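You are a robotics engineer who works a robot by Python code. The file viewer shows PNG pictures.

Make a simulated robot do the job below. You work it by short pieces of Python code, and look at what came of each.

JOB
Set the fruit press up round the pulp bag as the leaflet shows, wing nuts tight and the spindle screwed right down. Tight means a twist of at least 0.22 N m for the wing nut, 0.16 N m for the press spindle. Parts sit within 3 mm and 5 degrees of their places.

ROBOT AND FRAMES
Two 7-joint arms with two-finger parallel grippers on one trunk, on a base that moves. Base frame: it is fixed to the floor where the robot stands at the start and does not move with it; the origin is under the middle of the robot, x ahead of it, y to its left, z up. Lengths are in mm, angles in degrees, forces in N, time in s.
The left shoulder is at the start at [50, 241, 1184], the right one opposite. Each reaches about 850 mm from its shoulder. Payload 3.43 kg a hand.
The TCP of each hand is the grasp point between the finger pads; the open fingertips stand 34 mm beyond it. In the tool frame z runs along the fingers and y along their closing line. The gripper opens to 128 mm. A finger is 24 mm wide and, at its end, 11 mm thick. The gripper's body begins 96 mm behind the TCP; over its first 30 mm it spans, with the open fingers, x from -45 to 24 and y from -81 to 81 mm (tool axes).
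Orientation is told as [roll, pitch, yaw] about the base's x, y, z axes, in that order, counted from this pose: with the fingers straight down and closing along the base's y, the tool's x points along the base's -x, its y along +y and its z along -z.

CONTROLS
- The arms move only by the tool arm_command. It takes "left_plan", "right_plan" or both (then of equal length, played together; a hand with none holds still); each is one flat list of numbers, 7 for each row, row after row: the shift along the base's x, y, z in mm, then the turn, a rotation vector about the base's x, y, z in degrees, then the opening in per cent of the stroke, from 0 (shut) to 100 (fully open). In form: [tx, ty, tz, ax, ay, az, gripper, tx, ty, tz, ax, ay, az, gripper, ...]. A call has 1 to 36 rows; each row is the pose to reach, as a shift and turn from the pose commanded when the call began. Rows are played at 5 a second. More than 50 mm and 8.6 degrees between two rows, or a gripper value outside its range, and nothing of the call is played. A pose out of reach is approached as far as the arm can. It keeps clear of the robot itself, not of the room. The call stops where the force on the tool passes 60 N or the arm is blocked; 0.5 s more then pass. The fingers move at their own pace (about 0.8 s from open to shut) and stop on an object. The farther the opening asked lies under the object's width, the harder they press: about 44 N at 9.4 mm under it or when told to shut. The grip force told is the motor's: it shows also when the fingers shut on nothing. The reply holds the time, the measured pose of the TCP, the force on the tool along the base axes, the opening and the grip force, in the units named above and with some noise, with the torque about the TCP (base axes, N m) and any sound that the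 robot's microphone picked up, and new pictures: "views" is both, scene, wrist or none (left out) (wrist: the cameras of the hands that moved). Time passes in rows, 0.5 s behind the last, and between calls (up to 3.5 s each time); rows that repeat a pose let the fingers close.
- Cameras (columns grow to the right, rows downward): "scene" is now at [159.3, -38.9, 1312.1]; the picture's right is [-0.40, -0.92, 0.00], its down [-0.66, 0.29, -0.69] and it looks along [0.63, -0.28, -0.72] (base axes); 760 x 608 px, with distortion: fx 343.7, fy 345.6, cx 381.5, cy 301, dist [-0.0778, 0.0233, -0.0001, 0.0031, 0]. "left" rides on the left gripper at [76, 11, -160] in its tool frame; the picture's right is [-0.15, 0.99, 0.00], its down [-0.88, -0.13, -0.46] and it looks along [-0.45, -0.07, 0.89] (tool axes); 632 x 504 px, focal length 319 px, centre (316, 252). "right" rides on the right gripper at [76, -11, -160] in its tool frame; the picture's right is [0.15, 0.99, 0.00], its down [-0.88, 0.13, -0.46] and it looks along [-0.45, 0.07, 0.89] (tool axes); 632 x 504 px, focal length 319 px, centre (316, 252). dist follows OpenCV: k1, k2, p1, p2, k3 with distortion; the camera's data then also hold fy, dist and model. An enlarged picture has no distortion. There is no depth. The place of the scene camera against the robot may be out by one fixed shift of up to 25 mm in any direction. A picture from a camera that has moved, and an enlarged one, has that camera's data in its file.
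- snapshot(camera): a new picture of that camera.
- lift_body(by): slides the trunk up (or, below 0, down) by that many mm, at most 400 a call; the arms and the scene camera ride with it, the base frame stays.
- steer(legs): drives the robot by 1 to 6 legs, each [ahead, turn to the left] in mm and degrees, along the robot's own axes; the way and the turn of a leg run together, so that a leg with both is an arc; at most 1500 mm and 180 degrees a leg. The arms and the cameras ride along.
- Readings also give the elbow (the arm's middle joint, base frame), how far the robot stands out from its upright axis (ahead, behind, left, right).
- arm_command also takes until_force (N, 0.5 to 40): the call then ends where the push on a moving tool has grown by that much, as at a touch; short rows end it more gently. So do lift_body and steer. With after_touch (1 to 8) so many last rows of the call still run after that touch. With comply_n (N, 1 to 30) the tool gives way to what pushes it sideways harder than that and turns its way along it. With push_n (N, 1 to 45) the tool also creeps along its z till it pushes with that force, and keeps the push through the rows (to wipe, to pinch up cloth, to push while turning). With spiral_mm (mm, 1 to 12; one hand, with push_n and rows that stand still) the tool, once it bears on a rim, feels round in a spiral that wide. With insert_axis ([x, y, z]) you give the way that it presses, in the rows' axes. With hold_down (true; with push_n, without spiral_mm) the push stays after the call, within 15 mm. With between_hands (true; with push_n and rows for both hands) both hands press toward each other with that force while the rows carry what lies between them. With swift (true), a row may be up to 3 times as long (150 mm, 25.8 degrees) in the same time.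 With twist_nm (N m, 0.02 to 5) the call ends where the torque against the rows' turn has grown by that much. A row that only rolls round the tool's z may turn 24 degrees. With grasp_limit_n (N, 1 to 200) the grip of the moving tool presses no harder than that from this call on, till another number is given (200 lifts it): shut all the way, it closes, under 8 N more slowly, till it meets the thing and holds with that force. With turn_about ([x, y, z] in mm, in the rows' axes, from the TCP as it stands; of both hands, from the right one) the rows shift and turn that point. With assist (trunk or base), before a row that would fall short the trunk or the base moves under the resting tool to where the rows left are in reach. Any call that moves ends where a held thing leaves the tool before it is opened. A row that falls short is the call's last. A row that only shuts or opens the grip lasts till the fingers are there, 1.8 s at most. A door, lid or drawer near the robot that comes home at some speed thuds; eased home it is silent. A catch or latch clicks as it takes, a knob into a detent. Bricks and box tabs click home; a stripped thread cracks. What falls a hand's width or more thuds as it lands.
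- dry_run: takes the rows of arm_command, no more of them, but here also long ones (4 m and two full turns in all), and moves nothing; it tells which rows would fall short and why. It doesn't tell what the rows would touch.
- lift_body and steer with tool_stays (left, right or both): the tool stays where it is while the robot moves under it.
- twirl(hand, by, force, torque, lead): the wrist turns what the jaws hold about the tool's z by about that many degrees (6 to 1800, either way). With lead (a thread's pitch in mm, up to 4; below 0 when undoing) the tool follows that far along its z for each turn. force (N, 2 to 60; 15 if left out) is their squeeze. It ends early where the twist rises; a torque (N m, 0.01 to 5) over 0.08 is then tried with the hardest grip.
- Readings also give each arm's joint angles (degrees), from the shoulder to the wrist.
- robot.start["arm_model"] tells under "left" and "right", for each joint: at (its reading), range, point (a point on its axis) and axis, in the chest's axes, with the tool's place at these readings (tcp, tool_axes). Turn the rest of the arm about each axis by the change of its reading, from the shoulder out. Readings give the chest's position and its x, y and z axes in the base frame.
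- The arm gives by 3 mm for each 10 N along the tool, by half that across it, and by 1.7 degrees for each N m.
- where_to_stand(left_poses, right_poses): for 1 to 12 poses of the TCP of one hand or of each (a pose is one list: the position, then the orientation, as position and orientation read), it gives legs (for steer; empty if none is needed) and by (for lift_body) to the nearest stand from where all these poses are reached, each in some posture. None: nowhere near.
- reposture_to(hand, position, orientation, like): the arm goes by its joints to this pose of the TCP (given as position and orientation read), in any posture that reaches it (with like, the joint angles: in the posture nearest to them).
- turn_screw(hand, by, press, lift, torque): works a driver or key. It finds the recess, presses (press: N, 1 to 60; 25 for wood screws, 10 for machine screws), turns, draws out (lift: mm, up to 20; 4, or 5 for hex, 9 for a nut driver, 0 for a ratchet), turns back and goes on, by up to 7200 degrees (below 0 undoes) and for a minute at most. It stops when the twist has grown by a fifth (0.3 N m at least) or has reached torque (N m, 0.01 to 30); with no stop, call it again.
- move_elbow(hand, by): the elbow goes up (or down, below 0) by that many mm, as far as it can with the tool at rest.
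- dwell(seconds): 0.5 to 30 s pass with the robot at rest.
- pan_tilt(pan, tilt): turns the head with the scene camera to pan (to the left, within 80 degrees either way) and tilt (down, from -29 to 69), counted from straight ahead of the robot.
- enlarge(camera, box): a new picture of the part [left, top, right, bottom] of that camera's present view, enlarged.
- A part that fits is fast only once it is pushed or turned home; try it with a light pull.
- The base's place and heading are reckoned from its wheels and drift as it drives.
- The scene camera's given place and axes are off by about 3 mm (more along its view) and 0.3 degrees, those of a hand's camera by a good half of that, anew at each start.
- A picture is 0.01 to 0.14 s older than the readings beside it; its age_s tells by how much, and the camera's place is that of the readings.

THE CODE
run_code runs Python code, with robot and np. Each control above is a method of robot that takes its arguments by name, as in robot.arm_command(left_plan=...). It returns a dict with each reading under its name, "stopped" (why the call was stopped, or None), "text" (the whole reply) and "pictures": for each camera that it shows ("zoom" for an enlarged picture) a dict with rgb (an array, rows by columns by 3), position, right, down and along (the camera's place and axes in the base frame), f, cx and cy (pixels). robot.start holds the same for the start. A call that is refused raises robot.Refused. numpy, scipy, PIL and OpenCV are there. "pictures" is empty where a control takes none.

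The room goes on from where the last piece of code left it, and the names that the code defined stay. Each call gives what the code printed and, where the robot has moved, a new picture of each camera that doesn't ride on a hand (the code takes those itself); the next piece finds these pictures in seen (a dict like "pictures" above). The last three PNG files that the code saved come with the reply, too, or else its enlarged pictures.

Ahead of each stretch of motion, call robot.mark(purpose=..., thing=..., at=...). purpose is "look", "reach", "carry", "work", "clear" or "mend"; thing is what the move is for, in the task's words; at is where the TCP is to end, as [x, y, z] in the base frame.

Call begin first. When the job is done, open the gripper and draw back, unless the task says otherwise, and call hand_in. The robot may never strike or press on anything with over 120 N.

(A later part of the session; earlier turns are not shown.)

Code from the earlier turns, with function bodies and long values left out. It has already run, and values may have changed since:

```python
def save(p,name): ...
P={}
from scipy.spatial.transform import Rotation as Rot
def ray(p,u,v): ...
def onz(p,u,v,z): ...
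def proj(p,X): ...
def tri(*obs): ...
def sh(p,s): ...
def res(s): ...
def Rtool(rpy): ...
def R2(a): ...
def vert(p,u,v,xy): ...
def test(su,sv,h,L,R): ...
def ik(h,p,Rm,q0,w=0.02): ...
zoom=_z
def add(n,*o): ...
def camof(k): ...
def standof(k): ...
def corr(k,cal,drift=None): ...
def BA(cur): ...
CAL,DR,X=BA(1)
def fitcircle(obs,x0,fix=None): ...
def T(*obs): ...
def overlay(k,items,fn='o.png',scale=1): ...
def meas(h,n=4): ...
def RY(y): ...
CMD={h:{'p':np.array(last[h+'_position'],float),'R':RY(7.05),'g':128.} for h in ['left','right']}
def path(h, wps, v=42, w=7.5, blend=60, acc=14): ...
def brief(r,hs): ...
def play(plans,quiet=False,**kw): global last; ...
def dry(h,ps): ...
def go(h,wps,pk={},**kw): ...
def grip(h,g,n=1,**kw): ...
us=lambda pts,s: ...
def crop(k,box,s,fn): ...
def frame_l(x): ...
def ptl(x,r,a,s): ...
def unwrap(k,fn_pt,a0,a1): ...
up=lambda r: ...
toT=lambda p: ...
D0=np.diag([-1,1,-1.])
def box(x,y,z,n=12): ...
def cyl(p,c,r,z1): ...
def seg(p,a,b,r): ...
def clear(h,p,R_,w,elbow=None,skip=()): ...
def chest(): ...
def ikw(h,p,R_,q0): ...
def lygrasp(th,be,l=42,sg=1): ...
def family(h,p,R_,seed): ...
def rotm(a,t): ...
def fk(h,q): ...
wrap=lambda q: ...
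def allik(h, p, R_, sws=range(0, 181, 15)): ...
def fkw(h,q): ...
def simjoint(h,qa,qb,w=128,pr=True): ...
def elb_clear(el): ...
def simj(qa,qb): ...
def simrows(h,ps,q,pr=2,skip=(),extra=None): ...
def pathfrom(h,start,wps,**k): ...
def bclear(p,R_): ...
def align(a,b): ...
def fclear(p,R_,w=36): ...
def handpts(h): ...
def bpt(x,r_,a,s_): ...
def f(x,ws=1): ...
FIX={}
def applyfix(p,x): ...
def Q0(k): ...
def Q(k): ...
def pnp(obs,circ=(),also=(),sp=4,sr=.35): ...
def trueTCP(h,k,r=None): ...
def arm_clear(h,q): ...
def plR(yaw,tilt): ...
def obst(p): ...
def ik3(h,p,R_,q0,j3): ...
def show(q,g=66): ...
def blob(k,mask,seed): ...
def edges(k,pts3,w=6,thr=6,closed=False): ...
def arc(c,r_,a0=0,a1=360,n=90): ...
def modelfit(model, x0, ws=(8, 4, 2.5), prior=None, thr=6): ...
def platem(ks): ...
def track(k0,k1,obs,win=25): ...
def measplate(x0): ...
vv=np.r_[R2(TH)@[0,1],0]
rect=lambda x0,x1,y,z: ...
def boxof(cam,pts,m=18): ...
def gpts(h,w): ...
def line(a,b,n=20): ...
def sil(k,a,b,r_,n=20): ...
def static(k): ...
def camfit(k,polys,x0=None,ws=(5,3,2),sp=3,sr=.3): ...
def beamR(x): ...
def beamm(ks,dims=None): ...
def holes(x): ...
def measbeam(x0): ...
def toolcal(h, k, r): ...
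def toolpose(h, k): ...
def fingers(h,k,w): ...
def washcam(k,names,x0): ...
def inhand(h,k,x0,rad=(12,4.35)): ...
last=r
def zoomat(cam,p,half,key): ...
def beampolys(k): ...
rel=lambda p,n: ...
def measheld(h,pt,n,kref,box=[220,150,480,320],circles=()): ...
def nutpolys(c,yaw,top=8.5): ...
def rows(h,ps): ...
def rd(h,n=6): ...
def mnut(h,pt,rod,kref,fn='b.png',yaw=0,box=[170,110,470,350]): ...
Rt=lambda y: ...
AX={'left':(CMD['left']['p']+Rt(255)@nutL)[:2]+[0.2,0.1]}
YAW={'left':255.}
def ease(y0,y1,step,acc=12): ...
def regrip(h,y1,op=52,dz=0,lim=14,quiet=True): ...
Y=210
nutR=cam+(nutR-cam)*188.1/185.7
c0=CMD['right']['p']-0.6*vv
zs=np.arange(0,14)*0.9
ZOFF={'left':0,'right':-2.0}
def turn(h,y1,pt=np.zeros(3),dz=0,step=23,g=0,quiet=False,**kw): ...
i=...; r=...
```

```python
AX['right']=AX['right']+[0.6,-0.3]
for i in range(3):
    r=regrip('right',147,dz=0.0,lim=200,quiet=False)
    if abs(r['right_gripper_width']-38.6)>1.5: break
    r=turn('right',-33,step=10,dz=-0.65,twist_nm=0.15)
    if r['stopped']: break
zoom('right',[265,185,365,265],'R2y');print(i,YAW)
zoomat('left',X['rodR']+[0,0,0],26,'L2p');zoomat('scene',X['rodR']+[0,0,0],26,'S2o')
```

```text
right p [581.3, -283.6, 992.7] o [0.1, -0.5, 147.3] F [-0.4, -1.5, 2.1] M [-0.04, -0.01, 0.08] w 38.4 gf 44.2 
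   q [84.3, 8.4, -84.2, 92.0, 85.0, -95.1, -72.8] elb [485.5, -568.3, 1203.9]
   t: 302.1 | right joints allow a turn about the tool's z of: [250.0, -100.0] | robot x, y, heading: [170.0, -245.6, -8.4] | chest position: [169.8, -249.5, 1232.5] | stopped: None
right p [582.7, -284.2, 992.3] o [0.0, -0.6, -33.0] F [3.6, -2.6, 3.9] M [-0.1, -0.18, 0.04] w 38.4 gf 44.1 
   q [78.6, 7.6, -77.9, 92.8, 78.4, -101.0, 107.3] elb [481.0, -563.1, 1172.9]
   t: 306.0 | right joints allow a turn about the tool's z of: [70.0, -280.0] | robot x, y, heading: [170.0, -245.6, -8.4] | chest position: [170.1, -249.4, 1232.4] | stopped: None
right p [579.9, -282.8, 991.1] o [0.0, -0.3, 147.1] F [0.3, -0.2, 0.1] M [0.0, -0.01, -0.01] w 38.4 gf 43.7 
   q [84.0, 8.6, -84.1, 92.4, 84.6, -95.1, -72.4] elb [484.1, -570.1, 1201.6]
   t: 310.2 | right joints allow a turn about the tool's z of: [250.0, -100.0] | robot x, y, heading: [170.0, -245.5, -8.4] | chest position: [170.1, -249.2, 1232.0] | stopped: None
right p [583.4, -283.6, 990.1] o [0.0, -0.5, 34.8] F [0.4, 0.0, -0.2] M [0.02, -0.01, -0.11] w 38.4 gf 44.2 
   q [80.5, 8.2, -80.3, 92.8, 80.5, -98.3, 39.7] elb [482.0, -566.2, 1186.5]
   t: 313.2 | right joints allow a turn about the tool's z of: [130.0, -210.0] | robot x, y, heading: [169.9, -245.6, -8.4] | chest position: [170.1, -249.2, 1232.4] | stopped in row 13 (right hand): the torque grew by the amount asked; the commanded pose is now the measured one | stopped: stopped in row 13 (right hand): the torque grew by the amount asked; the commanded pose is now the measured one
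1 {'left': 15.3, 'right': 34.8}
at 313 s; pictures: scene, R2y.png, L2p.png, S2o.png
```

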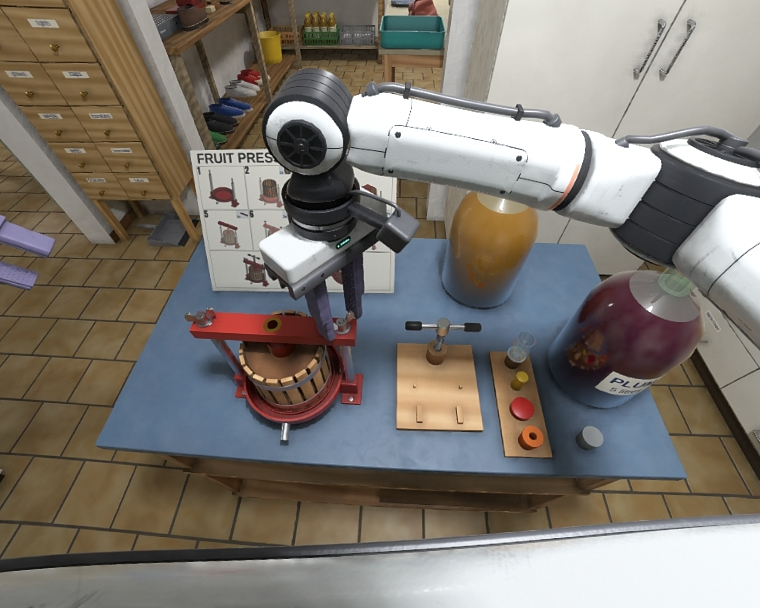

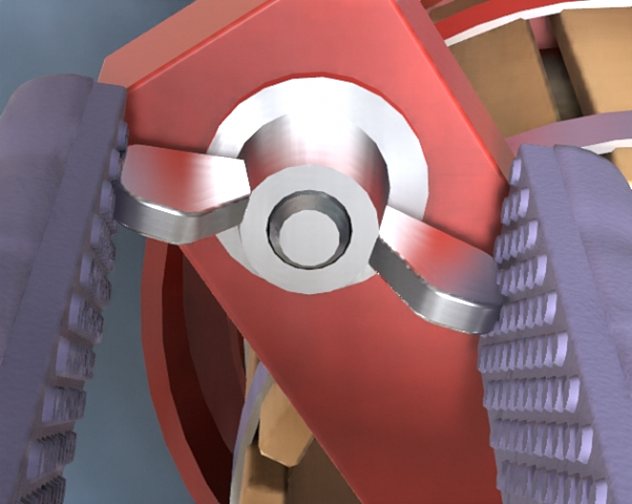

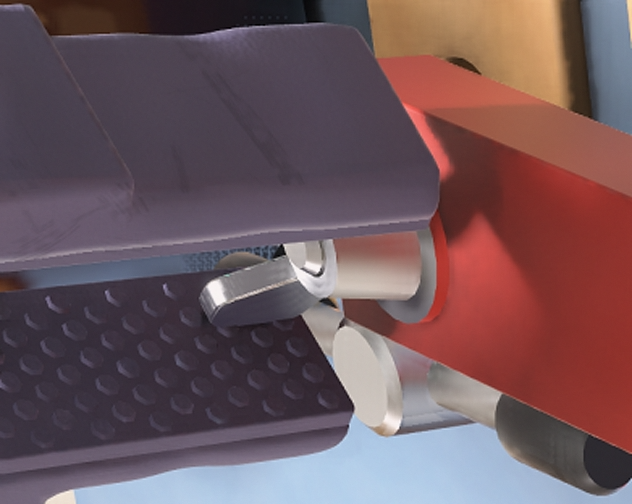

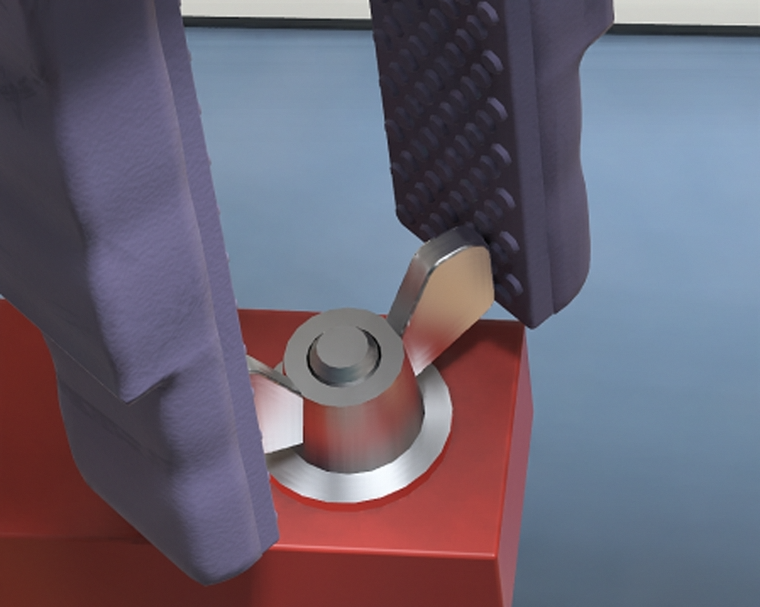

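```python
r=turn('right',YAW['right']-22,step=2.5,twist_nm=0.68)
print([l for l in r['text'].split('\n') if 'sound' in l.lower()],YAW)
zoom('right',[265,185,365,265],'R2y')
```

```text
right p [583.6, -283.9, 990.1] o [0.0, -0.4, 13.8] F [1.8, 0.2, -11.2] M [-0.13, -0.02, 0.45] w 38.4 gf 44.1 
   q [79.4, 7.9, -79.0, 92.8, 79.4, -99.7, 60.4] elb [482.4, -564.5, 1179.8]
   t: 316.4 | right joints allow a turn about the tool's z of: [110.0, -230.0] | robot x, y, heading: [170.1, -245.6, -8.4] | chest position: [171.3, -249.4, 1233.2] | stopped: None
[] {'left': 15.3, 'right': 12.799999999999997}
at 316 s; pictures: scene, R2y.png
```

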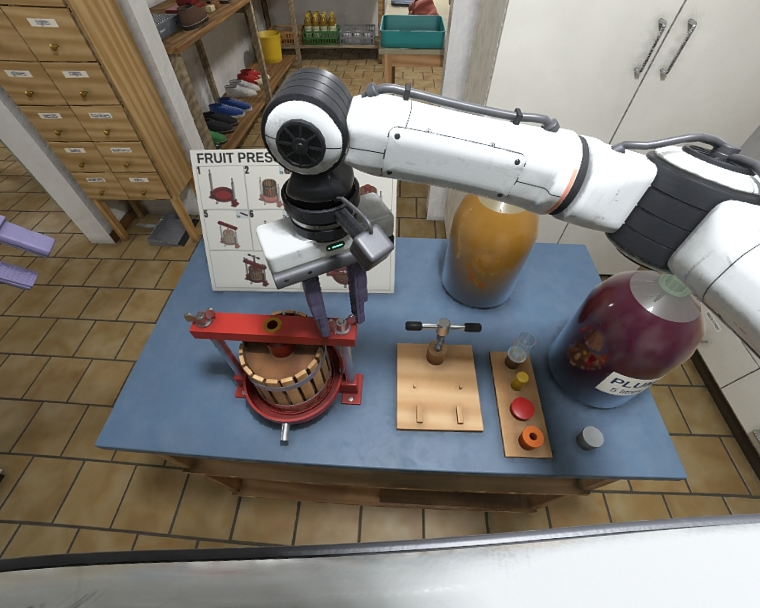

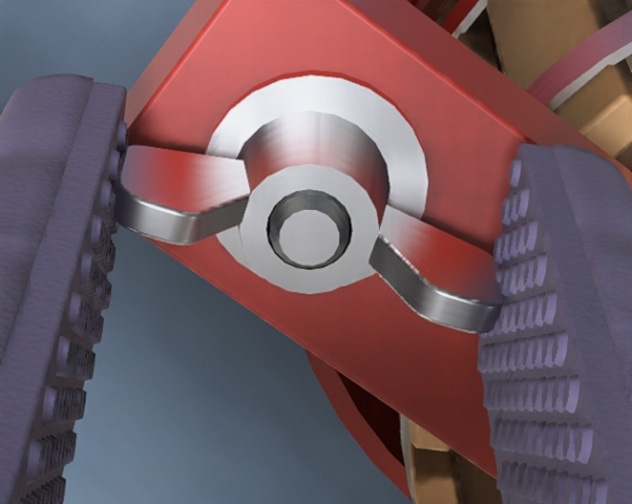

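```python
zoomat('scene',X['bush']+[0,0,10],90,'S2n');camfit('S2n',beampolys('S2n'),FIX['S2m'],ws=(8,4,2.5),sp=1,sr=.05)
zoomat('scene',X['sp']+[0,0,-35],42,'S2p');FIX['S2p']=FIX['S2n']
def sppolys(c,yaw,ax=np.array([0,0,1.])):
    a=np.radians(yaw);d=np.array([np.cos(a),np.sin(a),0]);c=np.array(c)
    return [[*c,10],[*(c-20*ax),11],[c-10*ax+64*d,c-10*ax-64*d],[c,c-118*ax],[*(c-82*ax),7]]
overlay('S2p',sppolys(X['sp'],76.6),'a.png',1.3)
c=CMD['right']['p'].copy();yr=YAW['right'];YS=77.0
hov=X['sp']+[2.5,6.5,0]+[0,0,34+14]
CMD['right']['g']=52
pr=[(c,RY(yr),52)]+path('right',[(c+[0,0,45],yr+3,52),([hov[0]-3,hov[1]+30,1025],YS-8,44),(hov,YS,40)],blend=[25,60],acc=11)
CMD['right']['g']=0
print(len(pr),dry('right',pr))
q=np.array(last['right_joint angles'])
for p,R_,g in pr+[(pr[-1][0]-[0,0,36],pr[-1][1],40)]:
    q,e,el=ikw('right',p,R_,q);show(q,g)
```

```text
cam S2n [ 5.26 -4.36 -0.64 -0.12  0.03 -0.14] 434 451
15 every row is in reach
    [ 584. -281.  988.] [  79.    7.  -79.   92.   79. -100.   61.] [ 483. -561. 1178.] (136, 116, 126) [(11, 'fing', 'rodR'), (122, 'body', 'rodR')]
    [ 584. -281.  996.] [  80.    7.  -79.   92.   80. -100.   61.] [ 484. -560. 1182.] (138, 118, 128) [(11, 'fing', 'rodR'), (128, 'fing', 'spindle')]
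    [ 584. -282. 1014.] [  82.    7.  -77.   92.   82. -102.   60.] [ 486. -560. 1192.] (142, 122, 132) [(21, 'fing', 'rodR'), (142, 'fing', 'spindle')]
    [ 586. -292. 1029.] [  83.    8.  -76.   92.   83. -103.   55.] [ 485. -567. 1200.] (139, 119, 129) [(35, 'fing', 'rodR'), (150, 'fing', 'spindle')]
    [ 588. -308. 1031.] [  83.   11.  -76.   94.   84. -103.   47.] [ 482. -581. 1201.] (129, 109, 119) [(34, 'fing', 'rodR'), (144, 'fing', 'spindle')]
    [ 591. -327. 1030.] [  83.   14.  -76.   95.   84. -103.   38.] [ 476. -597. 1201.] (116, 96, 106) [(33, 'fing', 'rodR'), (135, 'fing', 'spindle')]
    [ 594. -347. 1029.] [  83.   17.  -76.   96.   84. -103.   28.] [ 470. -613. 1200.] (105, 85, 95) [(35, 'fing', 'rodR'), (130, 'fing', 'spindle')]
    [ 597. -366. 1028.] [  83.   20.  -76.   97.   85. -103.   19.] [ 464. -628. 1200.] (96, 76, 86) [(48, 'fing', 'rodR'), (126, 'fing', 'spindle')]
    [ 600. -384. 1025.] [  82.   23.  -76.   98.   85. -102.    9.] [ 457. -641. 1199.] (89, 69, 79) [(64, 'fing', 'rodR'), (123, 'fing', 'spindle')]
    [ 602. -400. 1019.] [  82.   25.  -76.   98.   84. -101.   -0.] [ 450. -653. 1198.] (83, 63, 73) [(79, 'fing', 'rodR'), (117, 'fing', 'spindle')]
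    [ 605. -417. 1006.] [  81.   28.  -77.   99.   83. -100.   -9.] [ 442. -665. 1193.] (77, 57, 67) [(97, 'fing', 'rodR'), (103, 'fing', 'spindle')]
    [ 607. -436.  971.] [ 78.  31. -79.  99.  80. -96. -15.] [ 430. -677. 1178.] (68, 48, 58) [(67, 'fing', 'spindle'), (115, 'fing', 'rodR')]
    [ 608. -444.  943.] [ 75.  32. -81.  98.  78. -93. -19.] [ 424. -682. 1166.] (63, 43, 53) [(39, 'fing', 'spindle'), (119, 'fing', 'D1')]
    [ 608. -449.  925.] [ 74.  33. -82.  97.  76. -91. -21.] [ 420. -684. 1159.] (61, 42, 52) [(22, 'fing', 'spindle'), (114, 'body', 'D1')]
    [ 609. -451.  917.] [ 73.  33. -82.  97.  76. -90. -22.] [ 419. -684. 1156.] (60, 41, 51) [(15, 'fing', 'spindle'), (108, 'body', 'D1')]
    [ 609. -451.  881.] [ 70.  32. -84.  95.  73. -87. -23.] [ 416. -681. 1141.] (59, 40, 50) [(7, 'fing', 'spindle'), (91, 'body', 'D1')]
at 316 s; pictures: scene, S2n.png, S2p.png, a.png
```

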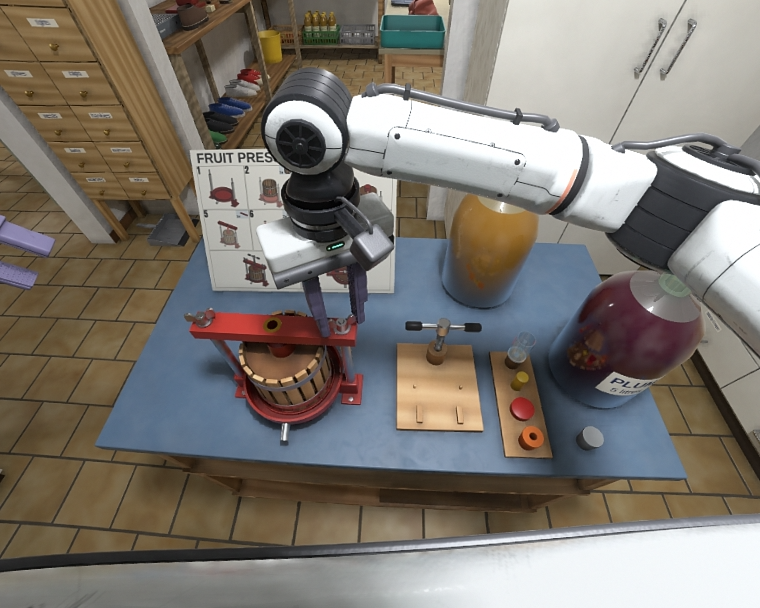

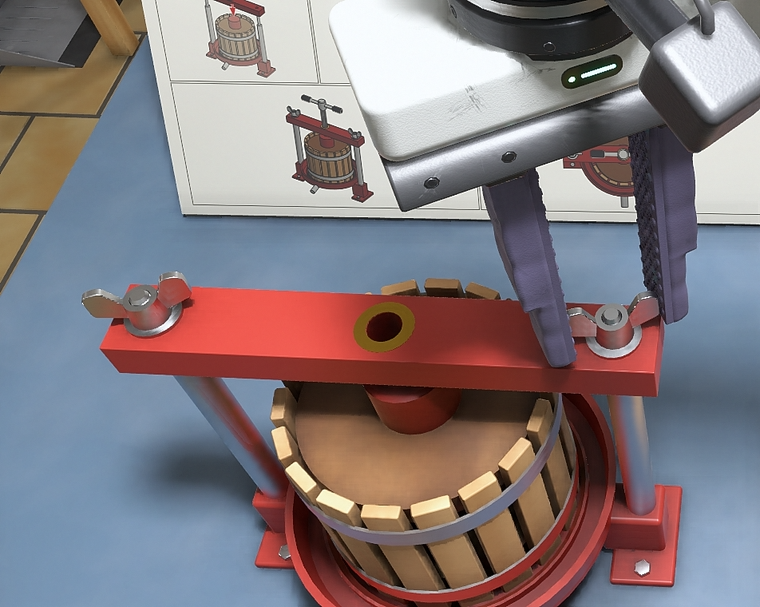

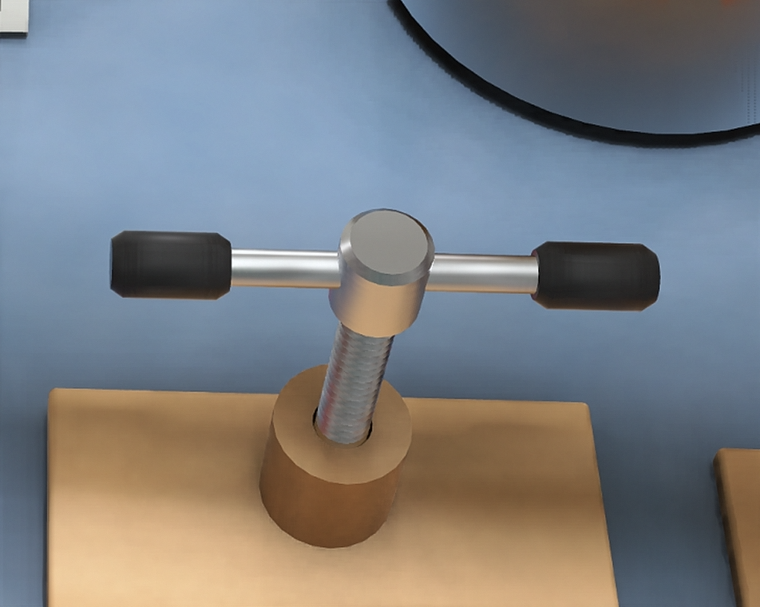

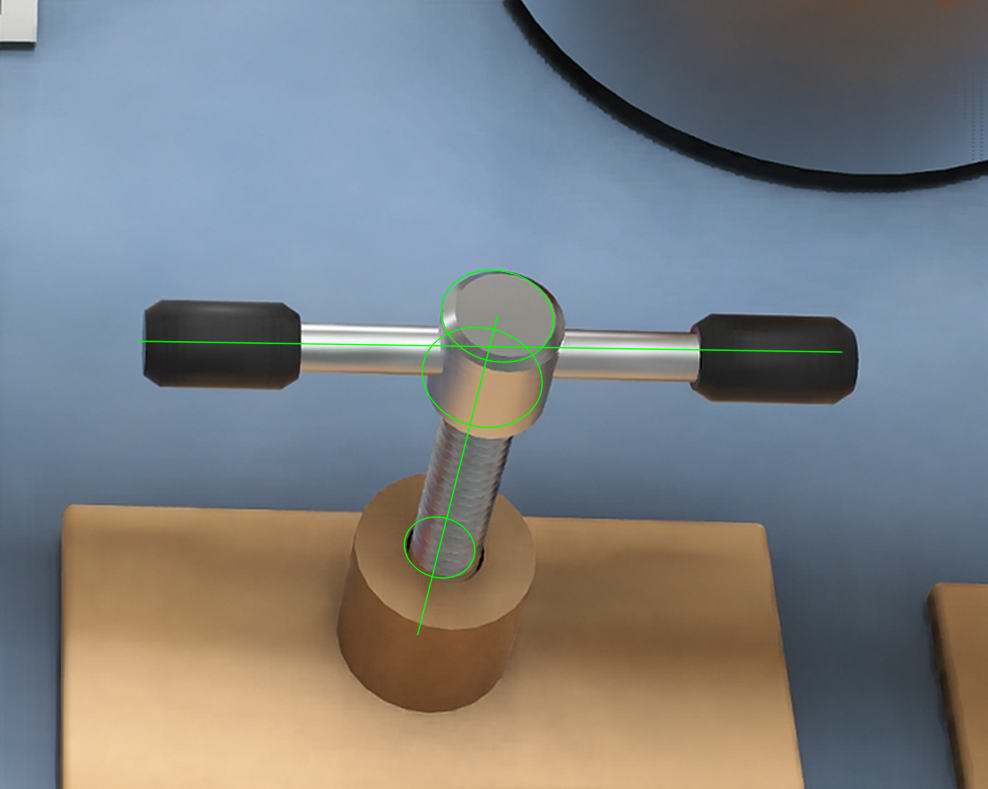

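```python
robot.mark(purpose='clear',thing='wing nut',at=[float(x) for x in c+[0,0,45]])
play({'right':pr[:1]})
robot.mark(purpose='reach',thing='press spindle',at=[float(x) for x in hov-[0,0,36]])
r=robot.move_elbow(hand='right',by=75);last=r;brief(r,['right'])
q=np.array(r['right_joint angles']);cl=[]
for p,R_,g in pr+[(pr[-1][0]-[0,0,36],pr[-1][1],40)]:
    q,e,el=ikw('right',p,R_,q);cl.append(min(arm_clear('right',q)))
print(cl)
if min(cl)>55:
    play({'right':pr[1:]});YAW['right']=YS
    show(np.array(last['right_joint angles']),40)
    zoom('right',[170,80,470,320],'R2s');FIX['R2s']=FIX['R2u']
    overlay('R2s',sppolys(X['sp'],76.6)+fingers('right','R2s',40),'a.png',1.3)
    zoomat('scene',X['bush']+[0,0,10],90,'S2n');camfit('S2n',beampolys('S2n'),FIX['S2m'],ws=(8,4,2.5),sp=1,sr=.05)
    zoomat('scene',X['sp']+[0,0,-25],42,'S2q');FIX['S2q']=FIX['S2n']
    overlay('R2s',sppolys(X['sp'],76.6)+fingers('right','R2s',40),'a.png',1.3);save(P['R2s'],'R2s.png')
```

```text
right p [581.9, -283.3, 994.8] o [0.1, -0.4, 13.0] F [0.5, -0.5, -0.8] M [-0.04, 0.01, -0.01] w 52.7 gf 0.0 
   q [79.7, 7.8, -78.5, 92.7, 79.8, -100.2, 61.3] elb [480.9, -561.8, 1181.1]
   t: 318.3 | right joints allow a turn about the tool's z of: [110.0, -230.0] | robot x, y, heading: [170.0, -245.6, -8.4] | chest position: [169.1, -248.7, 1232.7] | stopped: None
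right p [581.7, -283.5, 994.7] o [0.1, -0.4, 13.0] F [-0.1, 0.2, 1.1] M [0.01, 0.01, -0.02] w 52.7 gf 0.0 
   q [94.9, 8.7, -95.2, 92.8, 94.3, -85.1, 62.1] elb [485.8, -569.8, 1253.4]
   t: 319.4 | robot x, y, heading: [170.0, -245.5, -8.4] | chest position: [169.4, -249.0, 1231.3] | stopped: None
[151, 153, 159, 158, 149, 139, 129, 121, 114, 108, 100, 85, 75, 69, 67, 56]
right p [606.3, -452.3, 924.3] o [-0.3, -0.5, 77.5] F [0.4, 0.1, 0.7] M [0.01, -0.04, 0.04] w 42.0 gf 0.1 
   q [85.9, 33.9, -98.0, 98.2, 85.2, -79.9, -21.1] elb [424.4, -692.5, 1211.1]
   t: 322.6 | right joints allow a turn about the tool's z of: [190.0, -150.0] | robot x, y, heading: [170.0, -245.6, -8.4] | chest position: [169.6, -249.0, 1233.2] | stopped: None
    [ 605. -453.  923.] [ 86.  34. -98.  98.  85. -80. -21.] [ 424. -690. 1211.] (85, 69, 79) [(20, 'fing', 'spindle'), (112, 'body', 'D1')]
cam S2n [ 5.25 -4.34 -0.57 -0.12  0.03 -0.14] 457 469
at 323 s; pictures: scene, S2q.png, a.png, R2s.png
```

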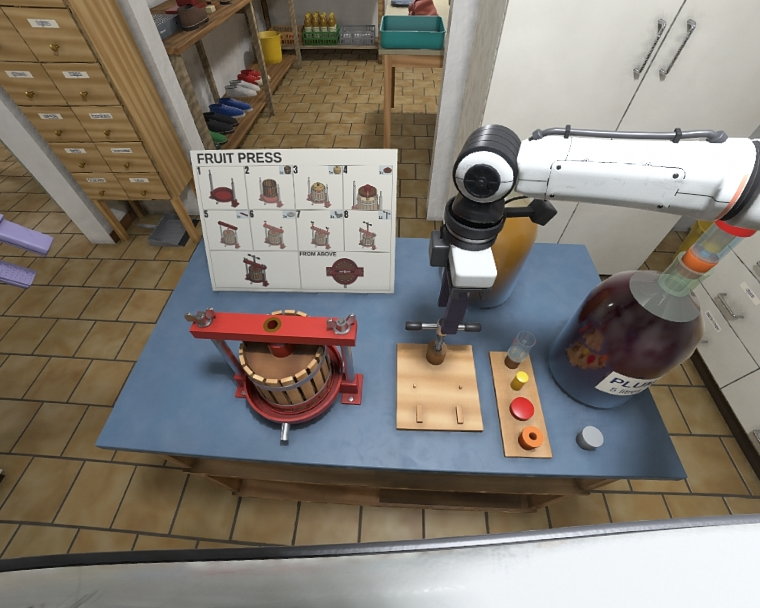

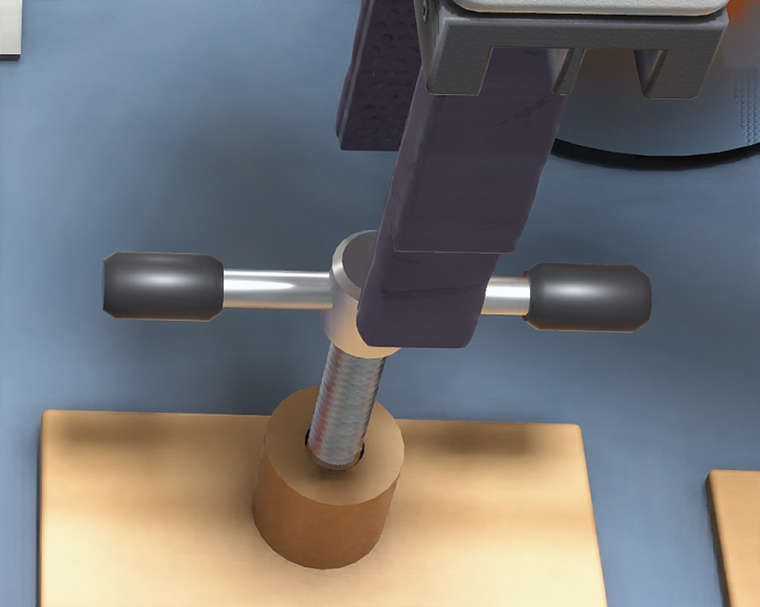

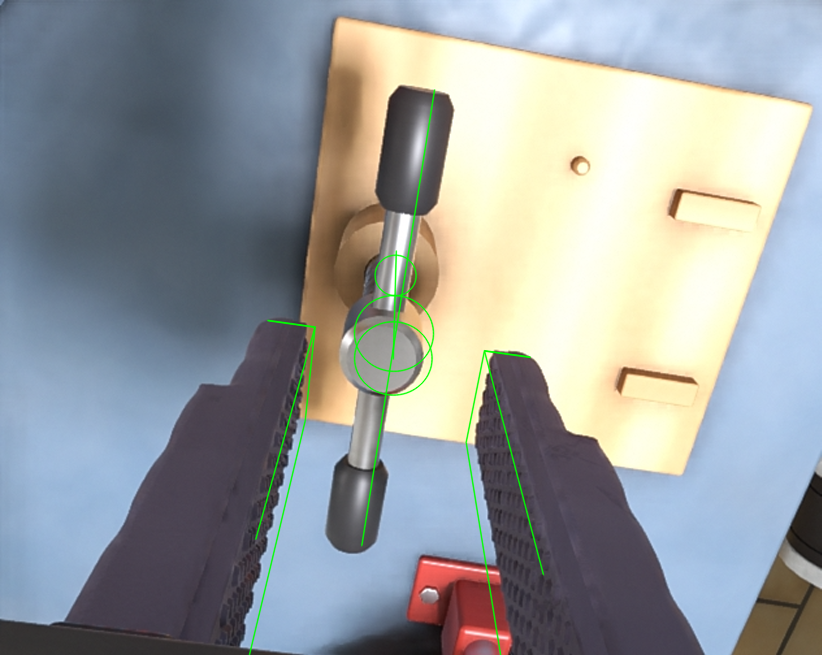

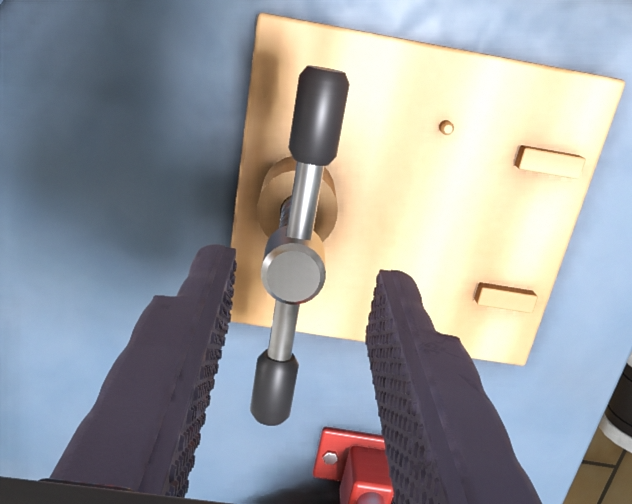

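```python
print(T(('S2p',387,243),('R2s',293,275)))
sp2=onz(Q('S2p'),387,243,869.1);print(sp2, onz(Q('S2p'),342,424,787))
X['sp']=sp2
pnp([('R2s','sp',293,275),('R2s','pgB',447,130)],sp=4,sr=.12)
t,Rm=toolpose('right','R2s');print(t,Rot.from_matrix(Rm@D0).as_euler('xyz',degrees=True), t-X['sp'],CMD['right']['p'],CMD['right']['p']-t)
print(onz(Q('R2s'),293,275,869.1), onz(Q('R2s'),297,208,787))
overlay('R2s',sppolys(X['sp'],76.6)+fingers('right','R2s',42)+[[*X['sp'][:2],787,18]],'a.png',1.3)
```

```text
(array([ 608.1, -458.5,  867.5]), [1.5, 1.5])
[ 605.72 -458.62  869.1 ] [ 604.97 -458.4   787.  ]
pnp [-0.17 -0.96 -1.79  0.01  0.01 -0.01] res [-0.1 -0.2  0.1  0.2]
[ 602.54 -457.68  920.35] [-0.11 -0.5  77.16] [-3.18  0.94 51.25] [ 608.59 -451.05  917.14] [ 6.06  6.63 -3.2 ]
[ 605.72 -458.52  869.1 ] [ 605.57 -459.71  787.  ]
at 323 s; pictures: a.png
```

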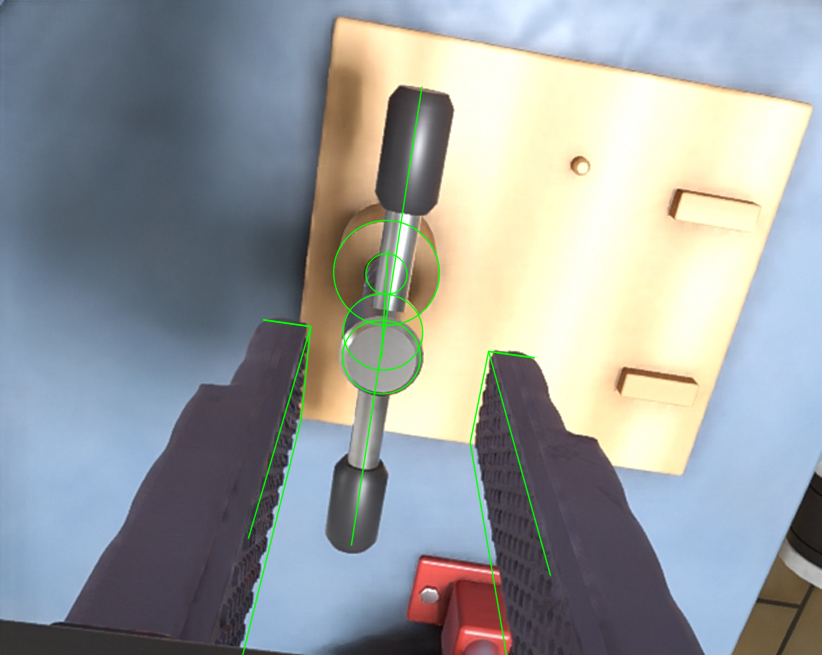

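```python
CMD['right']['R']=RY([-0.15,-0.4,77.4]);CMD['right']['p']=CMD['right']['p']+[-2,-1,5]
c=CMD['right']['p'];tgt=c+np.array([2.8,-0.7,-37.5])
go('right',[(tgt,77.0,36)],pk=dict(v=16,acc=7))
zoom('right',[170,80,470,320],'R2t');FIX['R2t']=FIX['R2s']
grip('right',0,1,grasp_limit_n=30)
show(np.array(last['right_joint angles']),22)
zoom('right',[170,80,470,320],'R2u');FIX['R2u']=FIX['R2s']
zoomat('scene',X['sp']+[0,0,-25],42,'S2q');FIX['S2q']=FIX['S2n']
```

```text
right p [610.8, -452.6, 884.5] o [-0.1, 0.1, 76.9] F [-0.7, 0.7, -0.3] M [0.02, -0.01, -0.01] w 37.6 gf 0.0 
   q [82.1, 32.4, -99.5, 95.0, 81.9, -76.9, -21.4] elb [425.6, -686.2, 1195.1]
   t: 324.5 | right joints allow a turn about the tool's z of: [190.0, -150.0] | robot x, y, heading: [170.0, -245.6, -8.4] | chest position: [169.6, -249.0, 1233.2] | stopped: None
right p [610.8, -452.6, 884.5] o [-0.1, 0.1, 76.9] F [-0.3, 0.2, -0.3] M [0.01, 0.03, 0.04] w 21.2 gf 26.2 
   q [82.1, 32.4, -99.5, 94.9, 81.9, -76.9, -21.4] elb [431.0, -682.6, 1190.6]
   t: 326.3 | right joints allow a turn about the tool's z of: [190.0, -150.0] | robot x, y, heading: [170.0, -245.6, -8.4] | chest position: [169.6, -249.0, 1233.2] | stopped: None
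    [ 609. -454.  886.] [  82.   32. -100.   95.   82.  -77.  -21.] [ 427. -683. 1193.] (73, 56, 66) [(-4, 'fing', 'spindle'), (90, 'body', 'D1')]
at 326 s; pictures: scene, R2t.png, R2u.png, S2q.png
```

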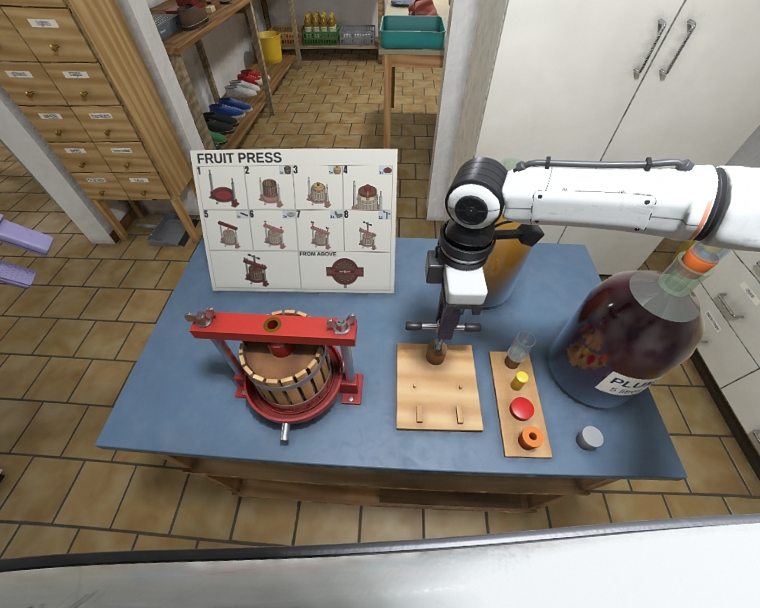

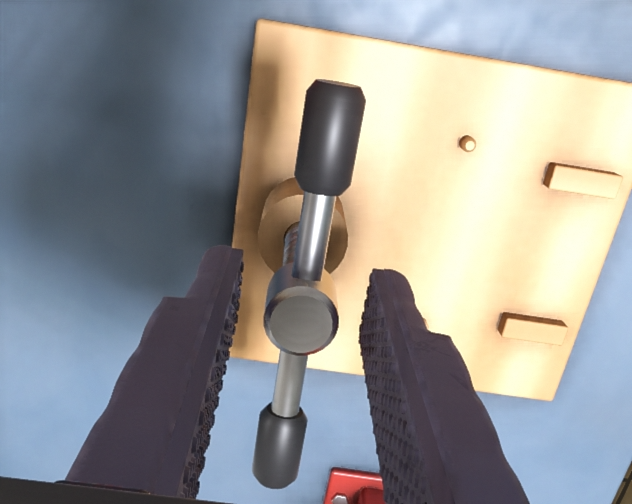

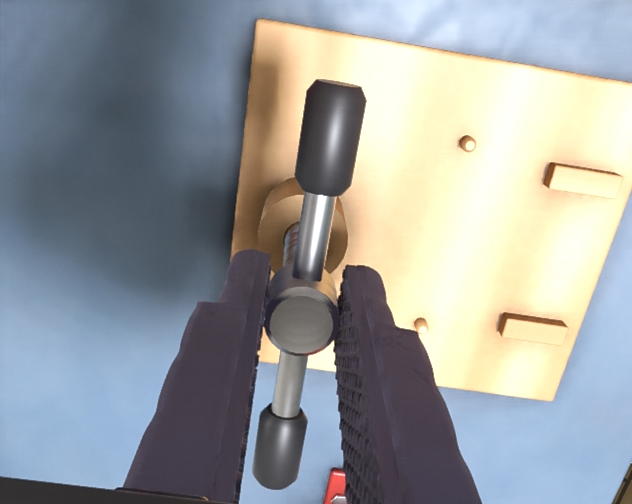

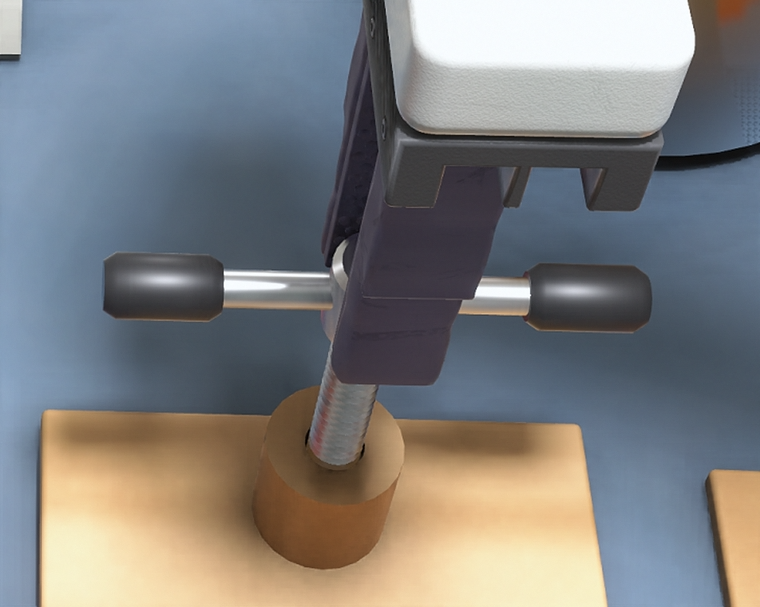

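```python
pnp([('R2u','sp',301,322),('R2u','pgB',469,145),('R2u','pgA',422,329)],sp=4,sr=.12)
t,Rm=toolpose('right','R2u');spR=Rm.T@(onz(Q('R2u'),301,322,869.1)-t);print(t,spR,CMD['right']['p']-t)
c=CMD['right']['p'].copy();Y=215.
bS=(c-t)+[-1.5,1.0,0]
end=X['bush']+bS+[0,0,118+spR[2]+12]
wps=[(c+[0,0,75],77,0),([c[0],c[1]+12,1075],115,0),([c[0],-360,1126],160,0),([end[0],end[1],1126],Y-3,0),(end,Y,0)]
ps=path('right',wps,blend=[20,60,50,25],w=8.3,acc=9)
print(len(ps),dry('right',ps),end)
q=np.array(last['right_joint angles'])
for i,(p,R_,g) in enumerate(ps):
    q,e,el=ikw('right',p,R_,q)
    if i%2==0 or i==len(ps)-1: show(q,22)
```

```text
pnp [-0.45 -0.88 -1.72 -0.   -0.02 -0.03] res [ 0.3 -0.1  0.3 -0.  -0.7  0.1]
[ 605.68 -458.54  883.4 ] [ 0.05 -0.14 14.3 ] [3.71 5.79 1.24]
24 every row is in reach [ 607.66 -186.71 1092.54]
    [ 609. -453.  891.] [ 83.  32. -99.  95.  82. -77. -21.] [ 428. -682. 1195.] (75, 57, 67) [(-3, 'fing', 'spindle'), (93, 'body', 'D1')]
    [ 609. -453.  928.] [ 86.  33. -97.  97.  86. -81. -21.] [ 427. -687. 1212.] (86, 69, 79) [(24, 'fing', 'spindle'), (113, 'body', 'D1')]
    [ 609. -450.  984.] [ 91.  34. -94.  98.  91. -87. -29.] [ 426. -688. 1238.] (108, 89, 99) [(80, 'fing', 'spindle'), (128, 'fing', 'D1')]
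    [ 609. -445. 1031.] [ 95.  33. -91.  98.  95. -91. -44.] [ 428. -684. 1259.] (127, 107, 117) [(127, 'fing', 'spindle'), (142, 'fing', 'rodR')]
    [ 609. -431. 1070.] [ 99.  30. -88.  96.  98. -95. -59.] [ 434. -673. 1275.] (142, 122, 132) [(140, 'fing', 'rodR'), (166, 'fing', 'spindle')]
    [ 609. -409. 1094.] [100.  26. -86.  94. 100. -98. -72.] [ 443. -656. 1286.] (154, 134, 144) [(136, 'fing', 'rodR'), (191, 'fing', 'spindle')]
    [ 609. -381. 1111.] [ 101.   22.  -84.   91.  101. -100.  -86.] [ 455. -633. 1293.] (167, 147, 157) [(131, 'fing', 'rodR'), (209, 'fing', 'spindle')]
    [ 609. -346. 1122.] [ 102.   16.  -83.   87.  101. -101.  -99.] [ 466. -604. 1299.] (184, 164, 174) [(129, 'fing', 'rodR'), (223, 'fing', 'spindle')]
    [ 609. -295. 1126.] [ 102.    7.  -82.   82.  101. -101. -112.] [ 479. -559. 1302.] (210, 190, 200) [(129, 'fing', 'rodR'), (213, 'fing', 'rodL')]
    [ 608. -242. 1126.] [ 102.   -2.  -82.   74.  100. -101. -126.] [ 485. -510. 1303.] (245, 225, 235) [(131, 'fing', 'rodR'), (173, 'fing', 'rodL')]
    [ 608. -198. 1124.] [ 103.  -10.  -82.   66.   99. -101. -140.] [ 484. -466. 1302.] (279, 259, 267) [(142, 'fing', 'rodR'), (146, 'fing', 'rodL')]
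    [ 608. -187. 1099.] [ 100.  -12.  -83.   66.   97.  -98. -145.] [ 486. -458. 1289.] (278, 258, 266) [(120, 'fing', 'rodL'), (126, 'fing', 'rodR')]
    [ 608. -187. 1093.] [ 100.  -11.  -84.   66.   97.  -98. -145.] [ 487. -459. 1286.] (275, 255, 264) [(115, 'fing', 'rodL'), (122, 'fing', 'rodR')]
at 326 s; pictures: scene
```

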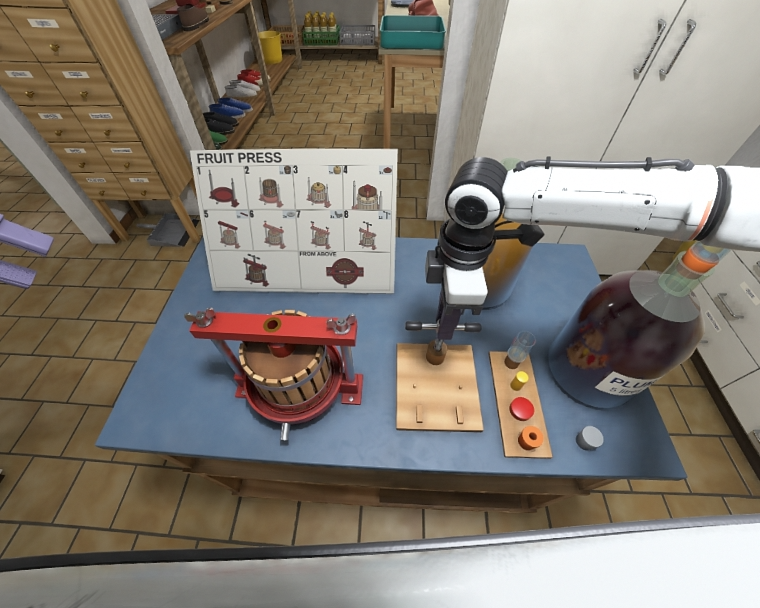

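```python
robot.mark(purpose='carry',thing='press spindle',at=[float(x) for x in end-[0,0,20]])
play({'right':ps});YAW['right']=Y
def msp(z=40):
    zoomat('scene',X['bush']+[0,0,10],90,'S2n');camfit('S2n',beampolys('S2n'),FIX['S2m'],ws=(8,4,2.5),sp=1,sr=.05)
    zoomat('left',X['bush']+[0,0,10],110,'L2n');camfit('L2n',beampolys('L2n'),FIX['L2n'],ws=(14,8,4,2.5),sp=4,sr=.1)
    zoom('right',[170,80,470,320],'R2w');camfit('R2w',beampolys('R2w'),FIX['R2w'],ws=(12,6,3,2),sp=4,sr=.1)
    t,Rm=toolpose('right','R2w');top=t+Rm@spR;tip=t+Rm@(spR+[0,0,118]);print('top',top-X['bush'],'tip',tip-X['bush'],Rot.from_matrix(Rm@D0).as_euler('xyz',degrees=True))
    it=[[X['bush'],X['bush']+[0,0,130]],[*X['bush'],7.7],[*tip,6.5]]
    zoomat('scene',X['bush']+[0,0,z],42,'S2o');FIX['S2o']=FIX['S2n']
    zoomat('left',X['bush']+[0,0,z],60,'L2p');FIX['L2p']=FIX['L2n']
    overlay('R2w',beampolys('R2w')+[[*top,10],[*tip,6.5]],'c.png',1.2);overlay('S2o',it,'a.png',1.3);overlay('L2p',it,'b.png',1.5)
    return top,tip
top,tip=msp()
```

```text
right p [608.4, -189.4, 1092.4] o [0.2, -0.2, -145.1] F [-0.4, -0.1, -2.3] M [-0.05, 0.0, 0.0] w 21.2 gf 25.7 
   q [99.8, -11.3, -83.8, 65.9, 97.1, -98.0, -145.3] elb [488.3, -459.2, 1285.6]
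   t: 331.5 | right joints allow a turn about the tool's z of: [320.0, -20.0] | robot x, y, heading: [170.0, -245.6, -8.4] | chest position: [169.8, -249.0, 1233.2] | stopped: None
cam S2n [ 5.22 -4.4  -0.64 -0.11  0.03 -0.15] 435 457
cam L2n [ 3.57 -1.02 -3.18 -0.01  0.   -0.1 ] 445 467
cam R2w [ 1.36 -5.45 -0.11  0.08  0.07  0.18] 253 290
top [  2.54  -2.62 130.42] tip [ 2.17 -2.72 12.42] [  -0.07   -0.18 -145.33]
at 332 s; pictures: scene, c.png, a.png, b.png
```

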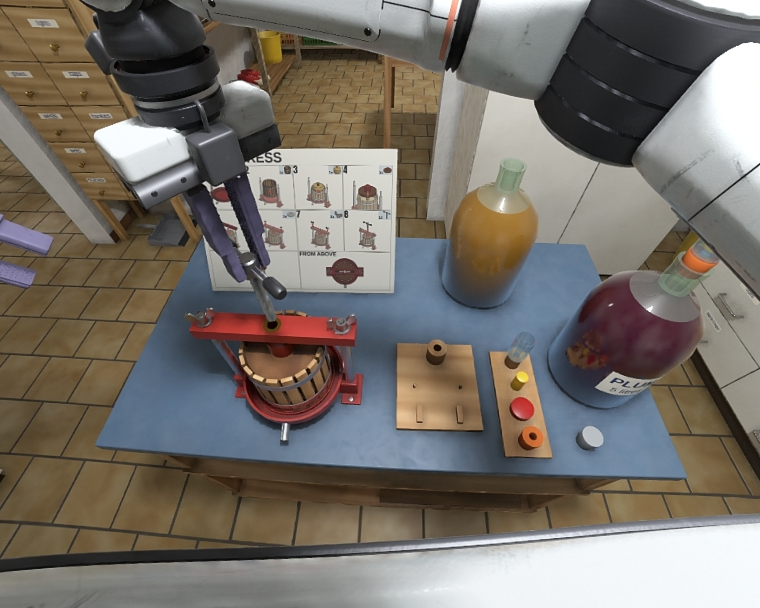

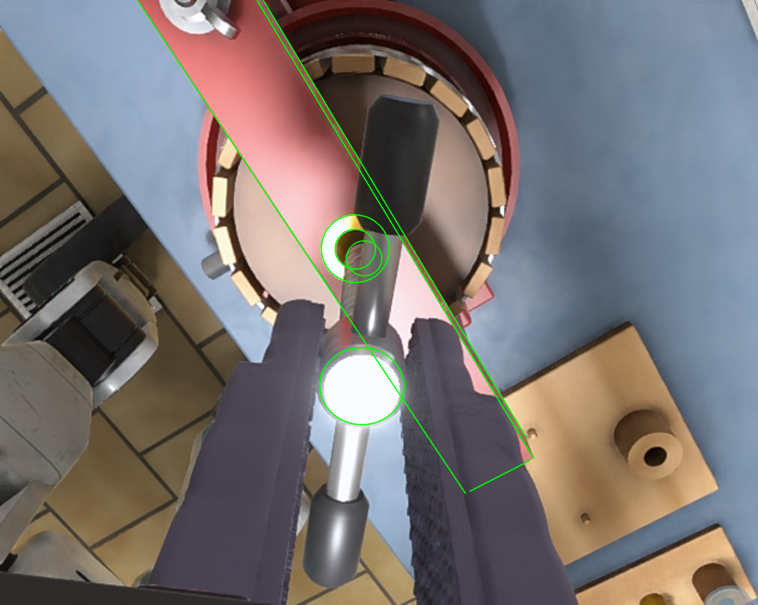

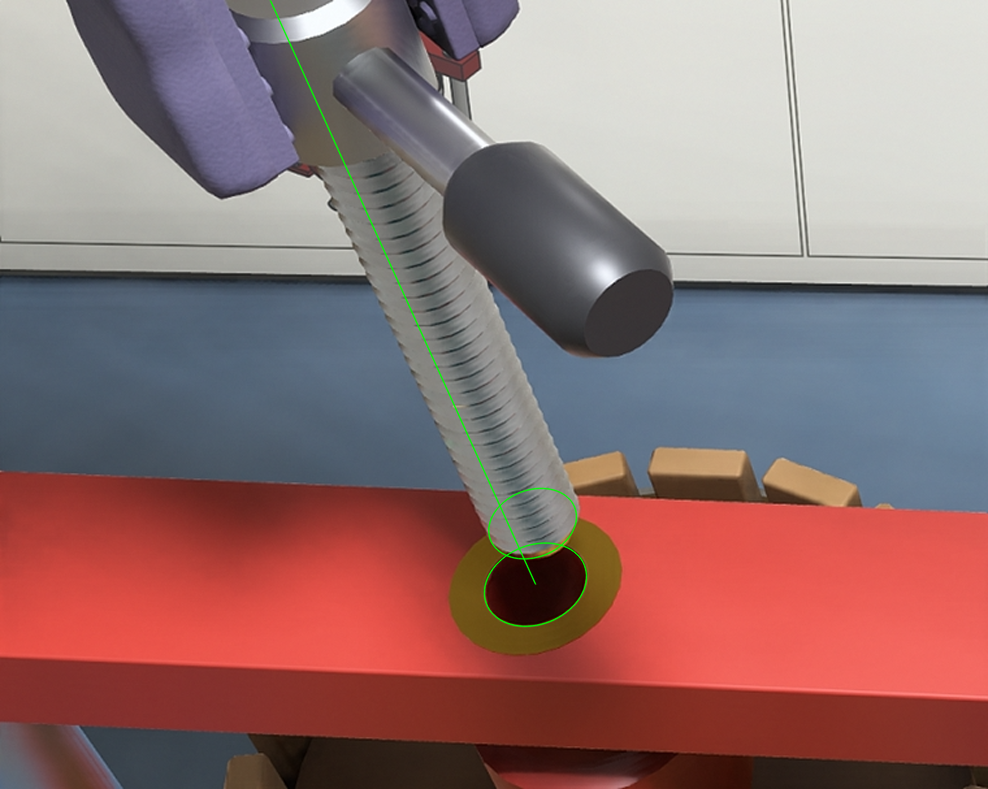

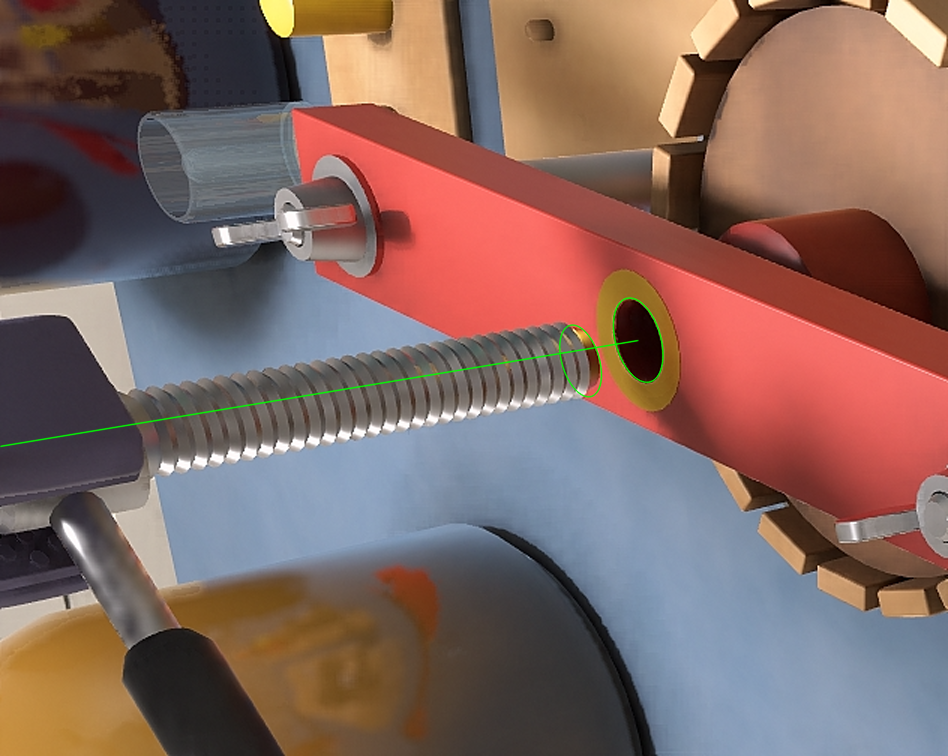

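```python
c=CMD['right']['p'].copy();tgt=c+np.array([-2.2,2.4,-9])
play({'right':[(c+(tgt-c)*s,RY(Y),0) for s in (.35,.75,1)]})
top,tip=msp(25)
```

```text
right p [606.7, -185.6, 1083.0] o [0.2, -0.2, -145.1] F [0.2, -0.3, -2.8] M [0.0, 0.02, -0.06] w 21.2 gf 26.1 
   q [98.9, -11.5, -84.2, 66.7, 96.5, -97.3, -144.5] elb [488.3, -459.1, 1281.7]
   t: 332.4 | right joints allow a turn about the tool's z of: [320.0, -20.0] | robot x, y, heading: [170.0, -245.6, -8.4] | chest position: [169.8, -248.9, 1233.2] | stopped: None
cam S2n [ 5.32 -4.37 -0.66 -0.11  0.03 -0.15] 420 442
cam L2n [ 3.19 -0.93 -2.88  0.02 -0.03 -0.08] 436 470
cam R2w [ 2.87 -5.06  0.21  0.09  0.07  0.25] 182 206
top [ -0.29   0.46 121.43] tip [-0.75  0.24  3.42] [  -0.04   -0.25 -145.26]
at 332 s; pictures: scene, c.png, a.png, b.png
```

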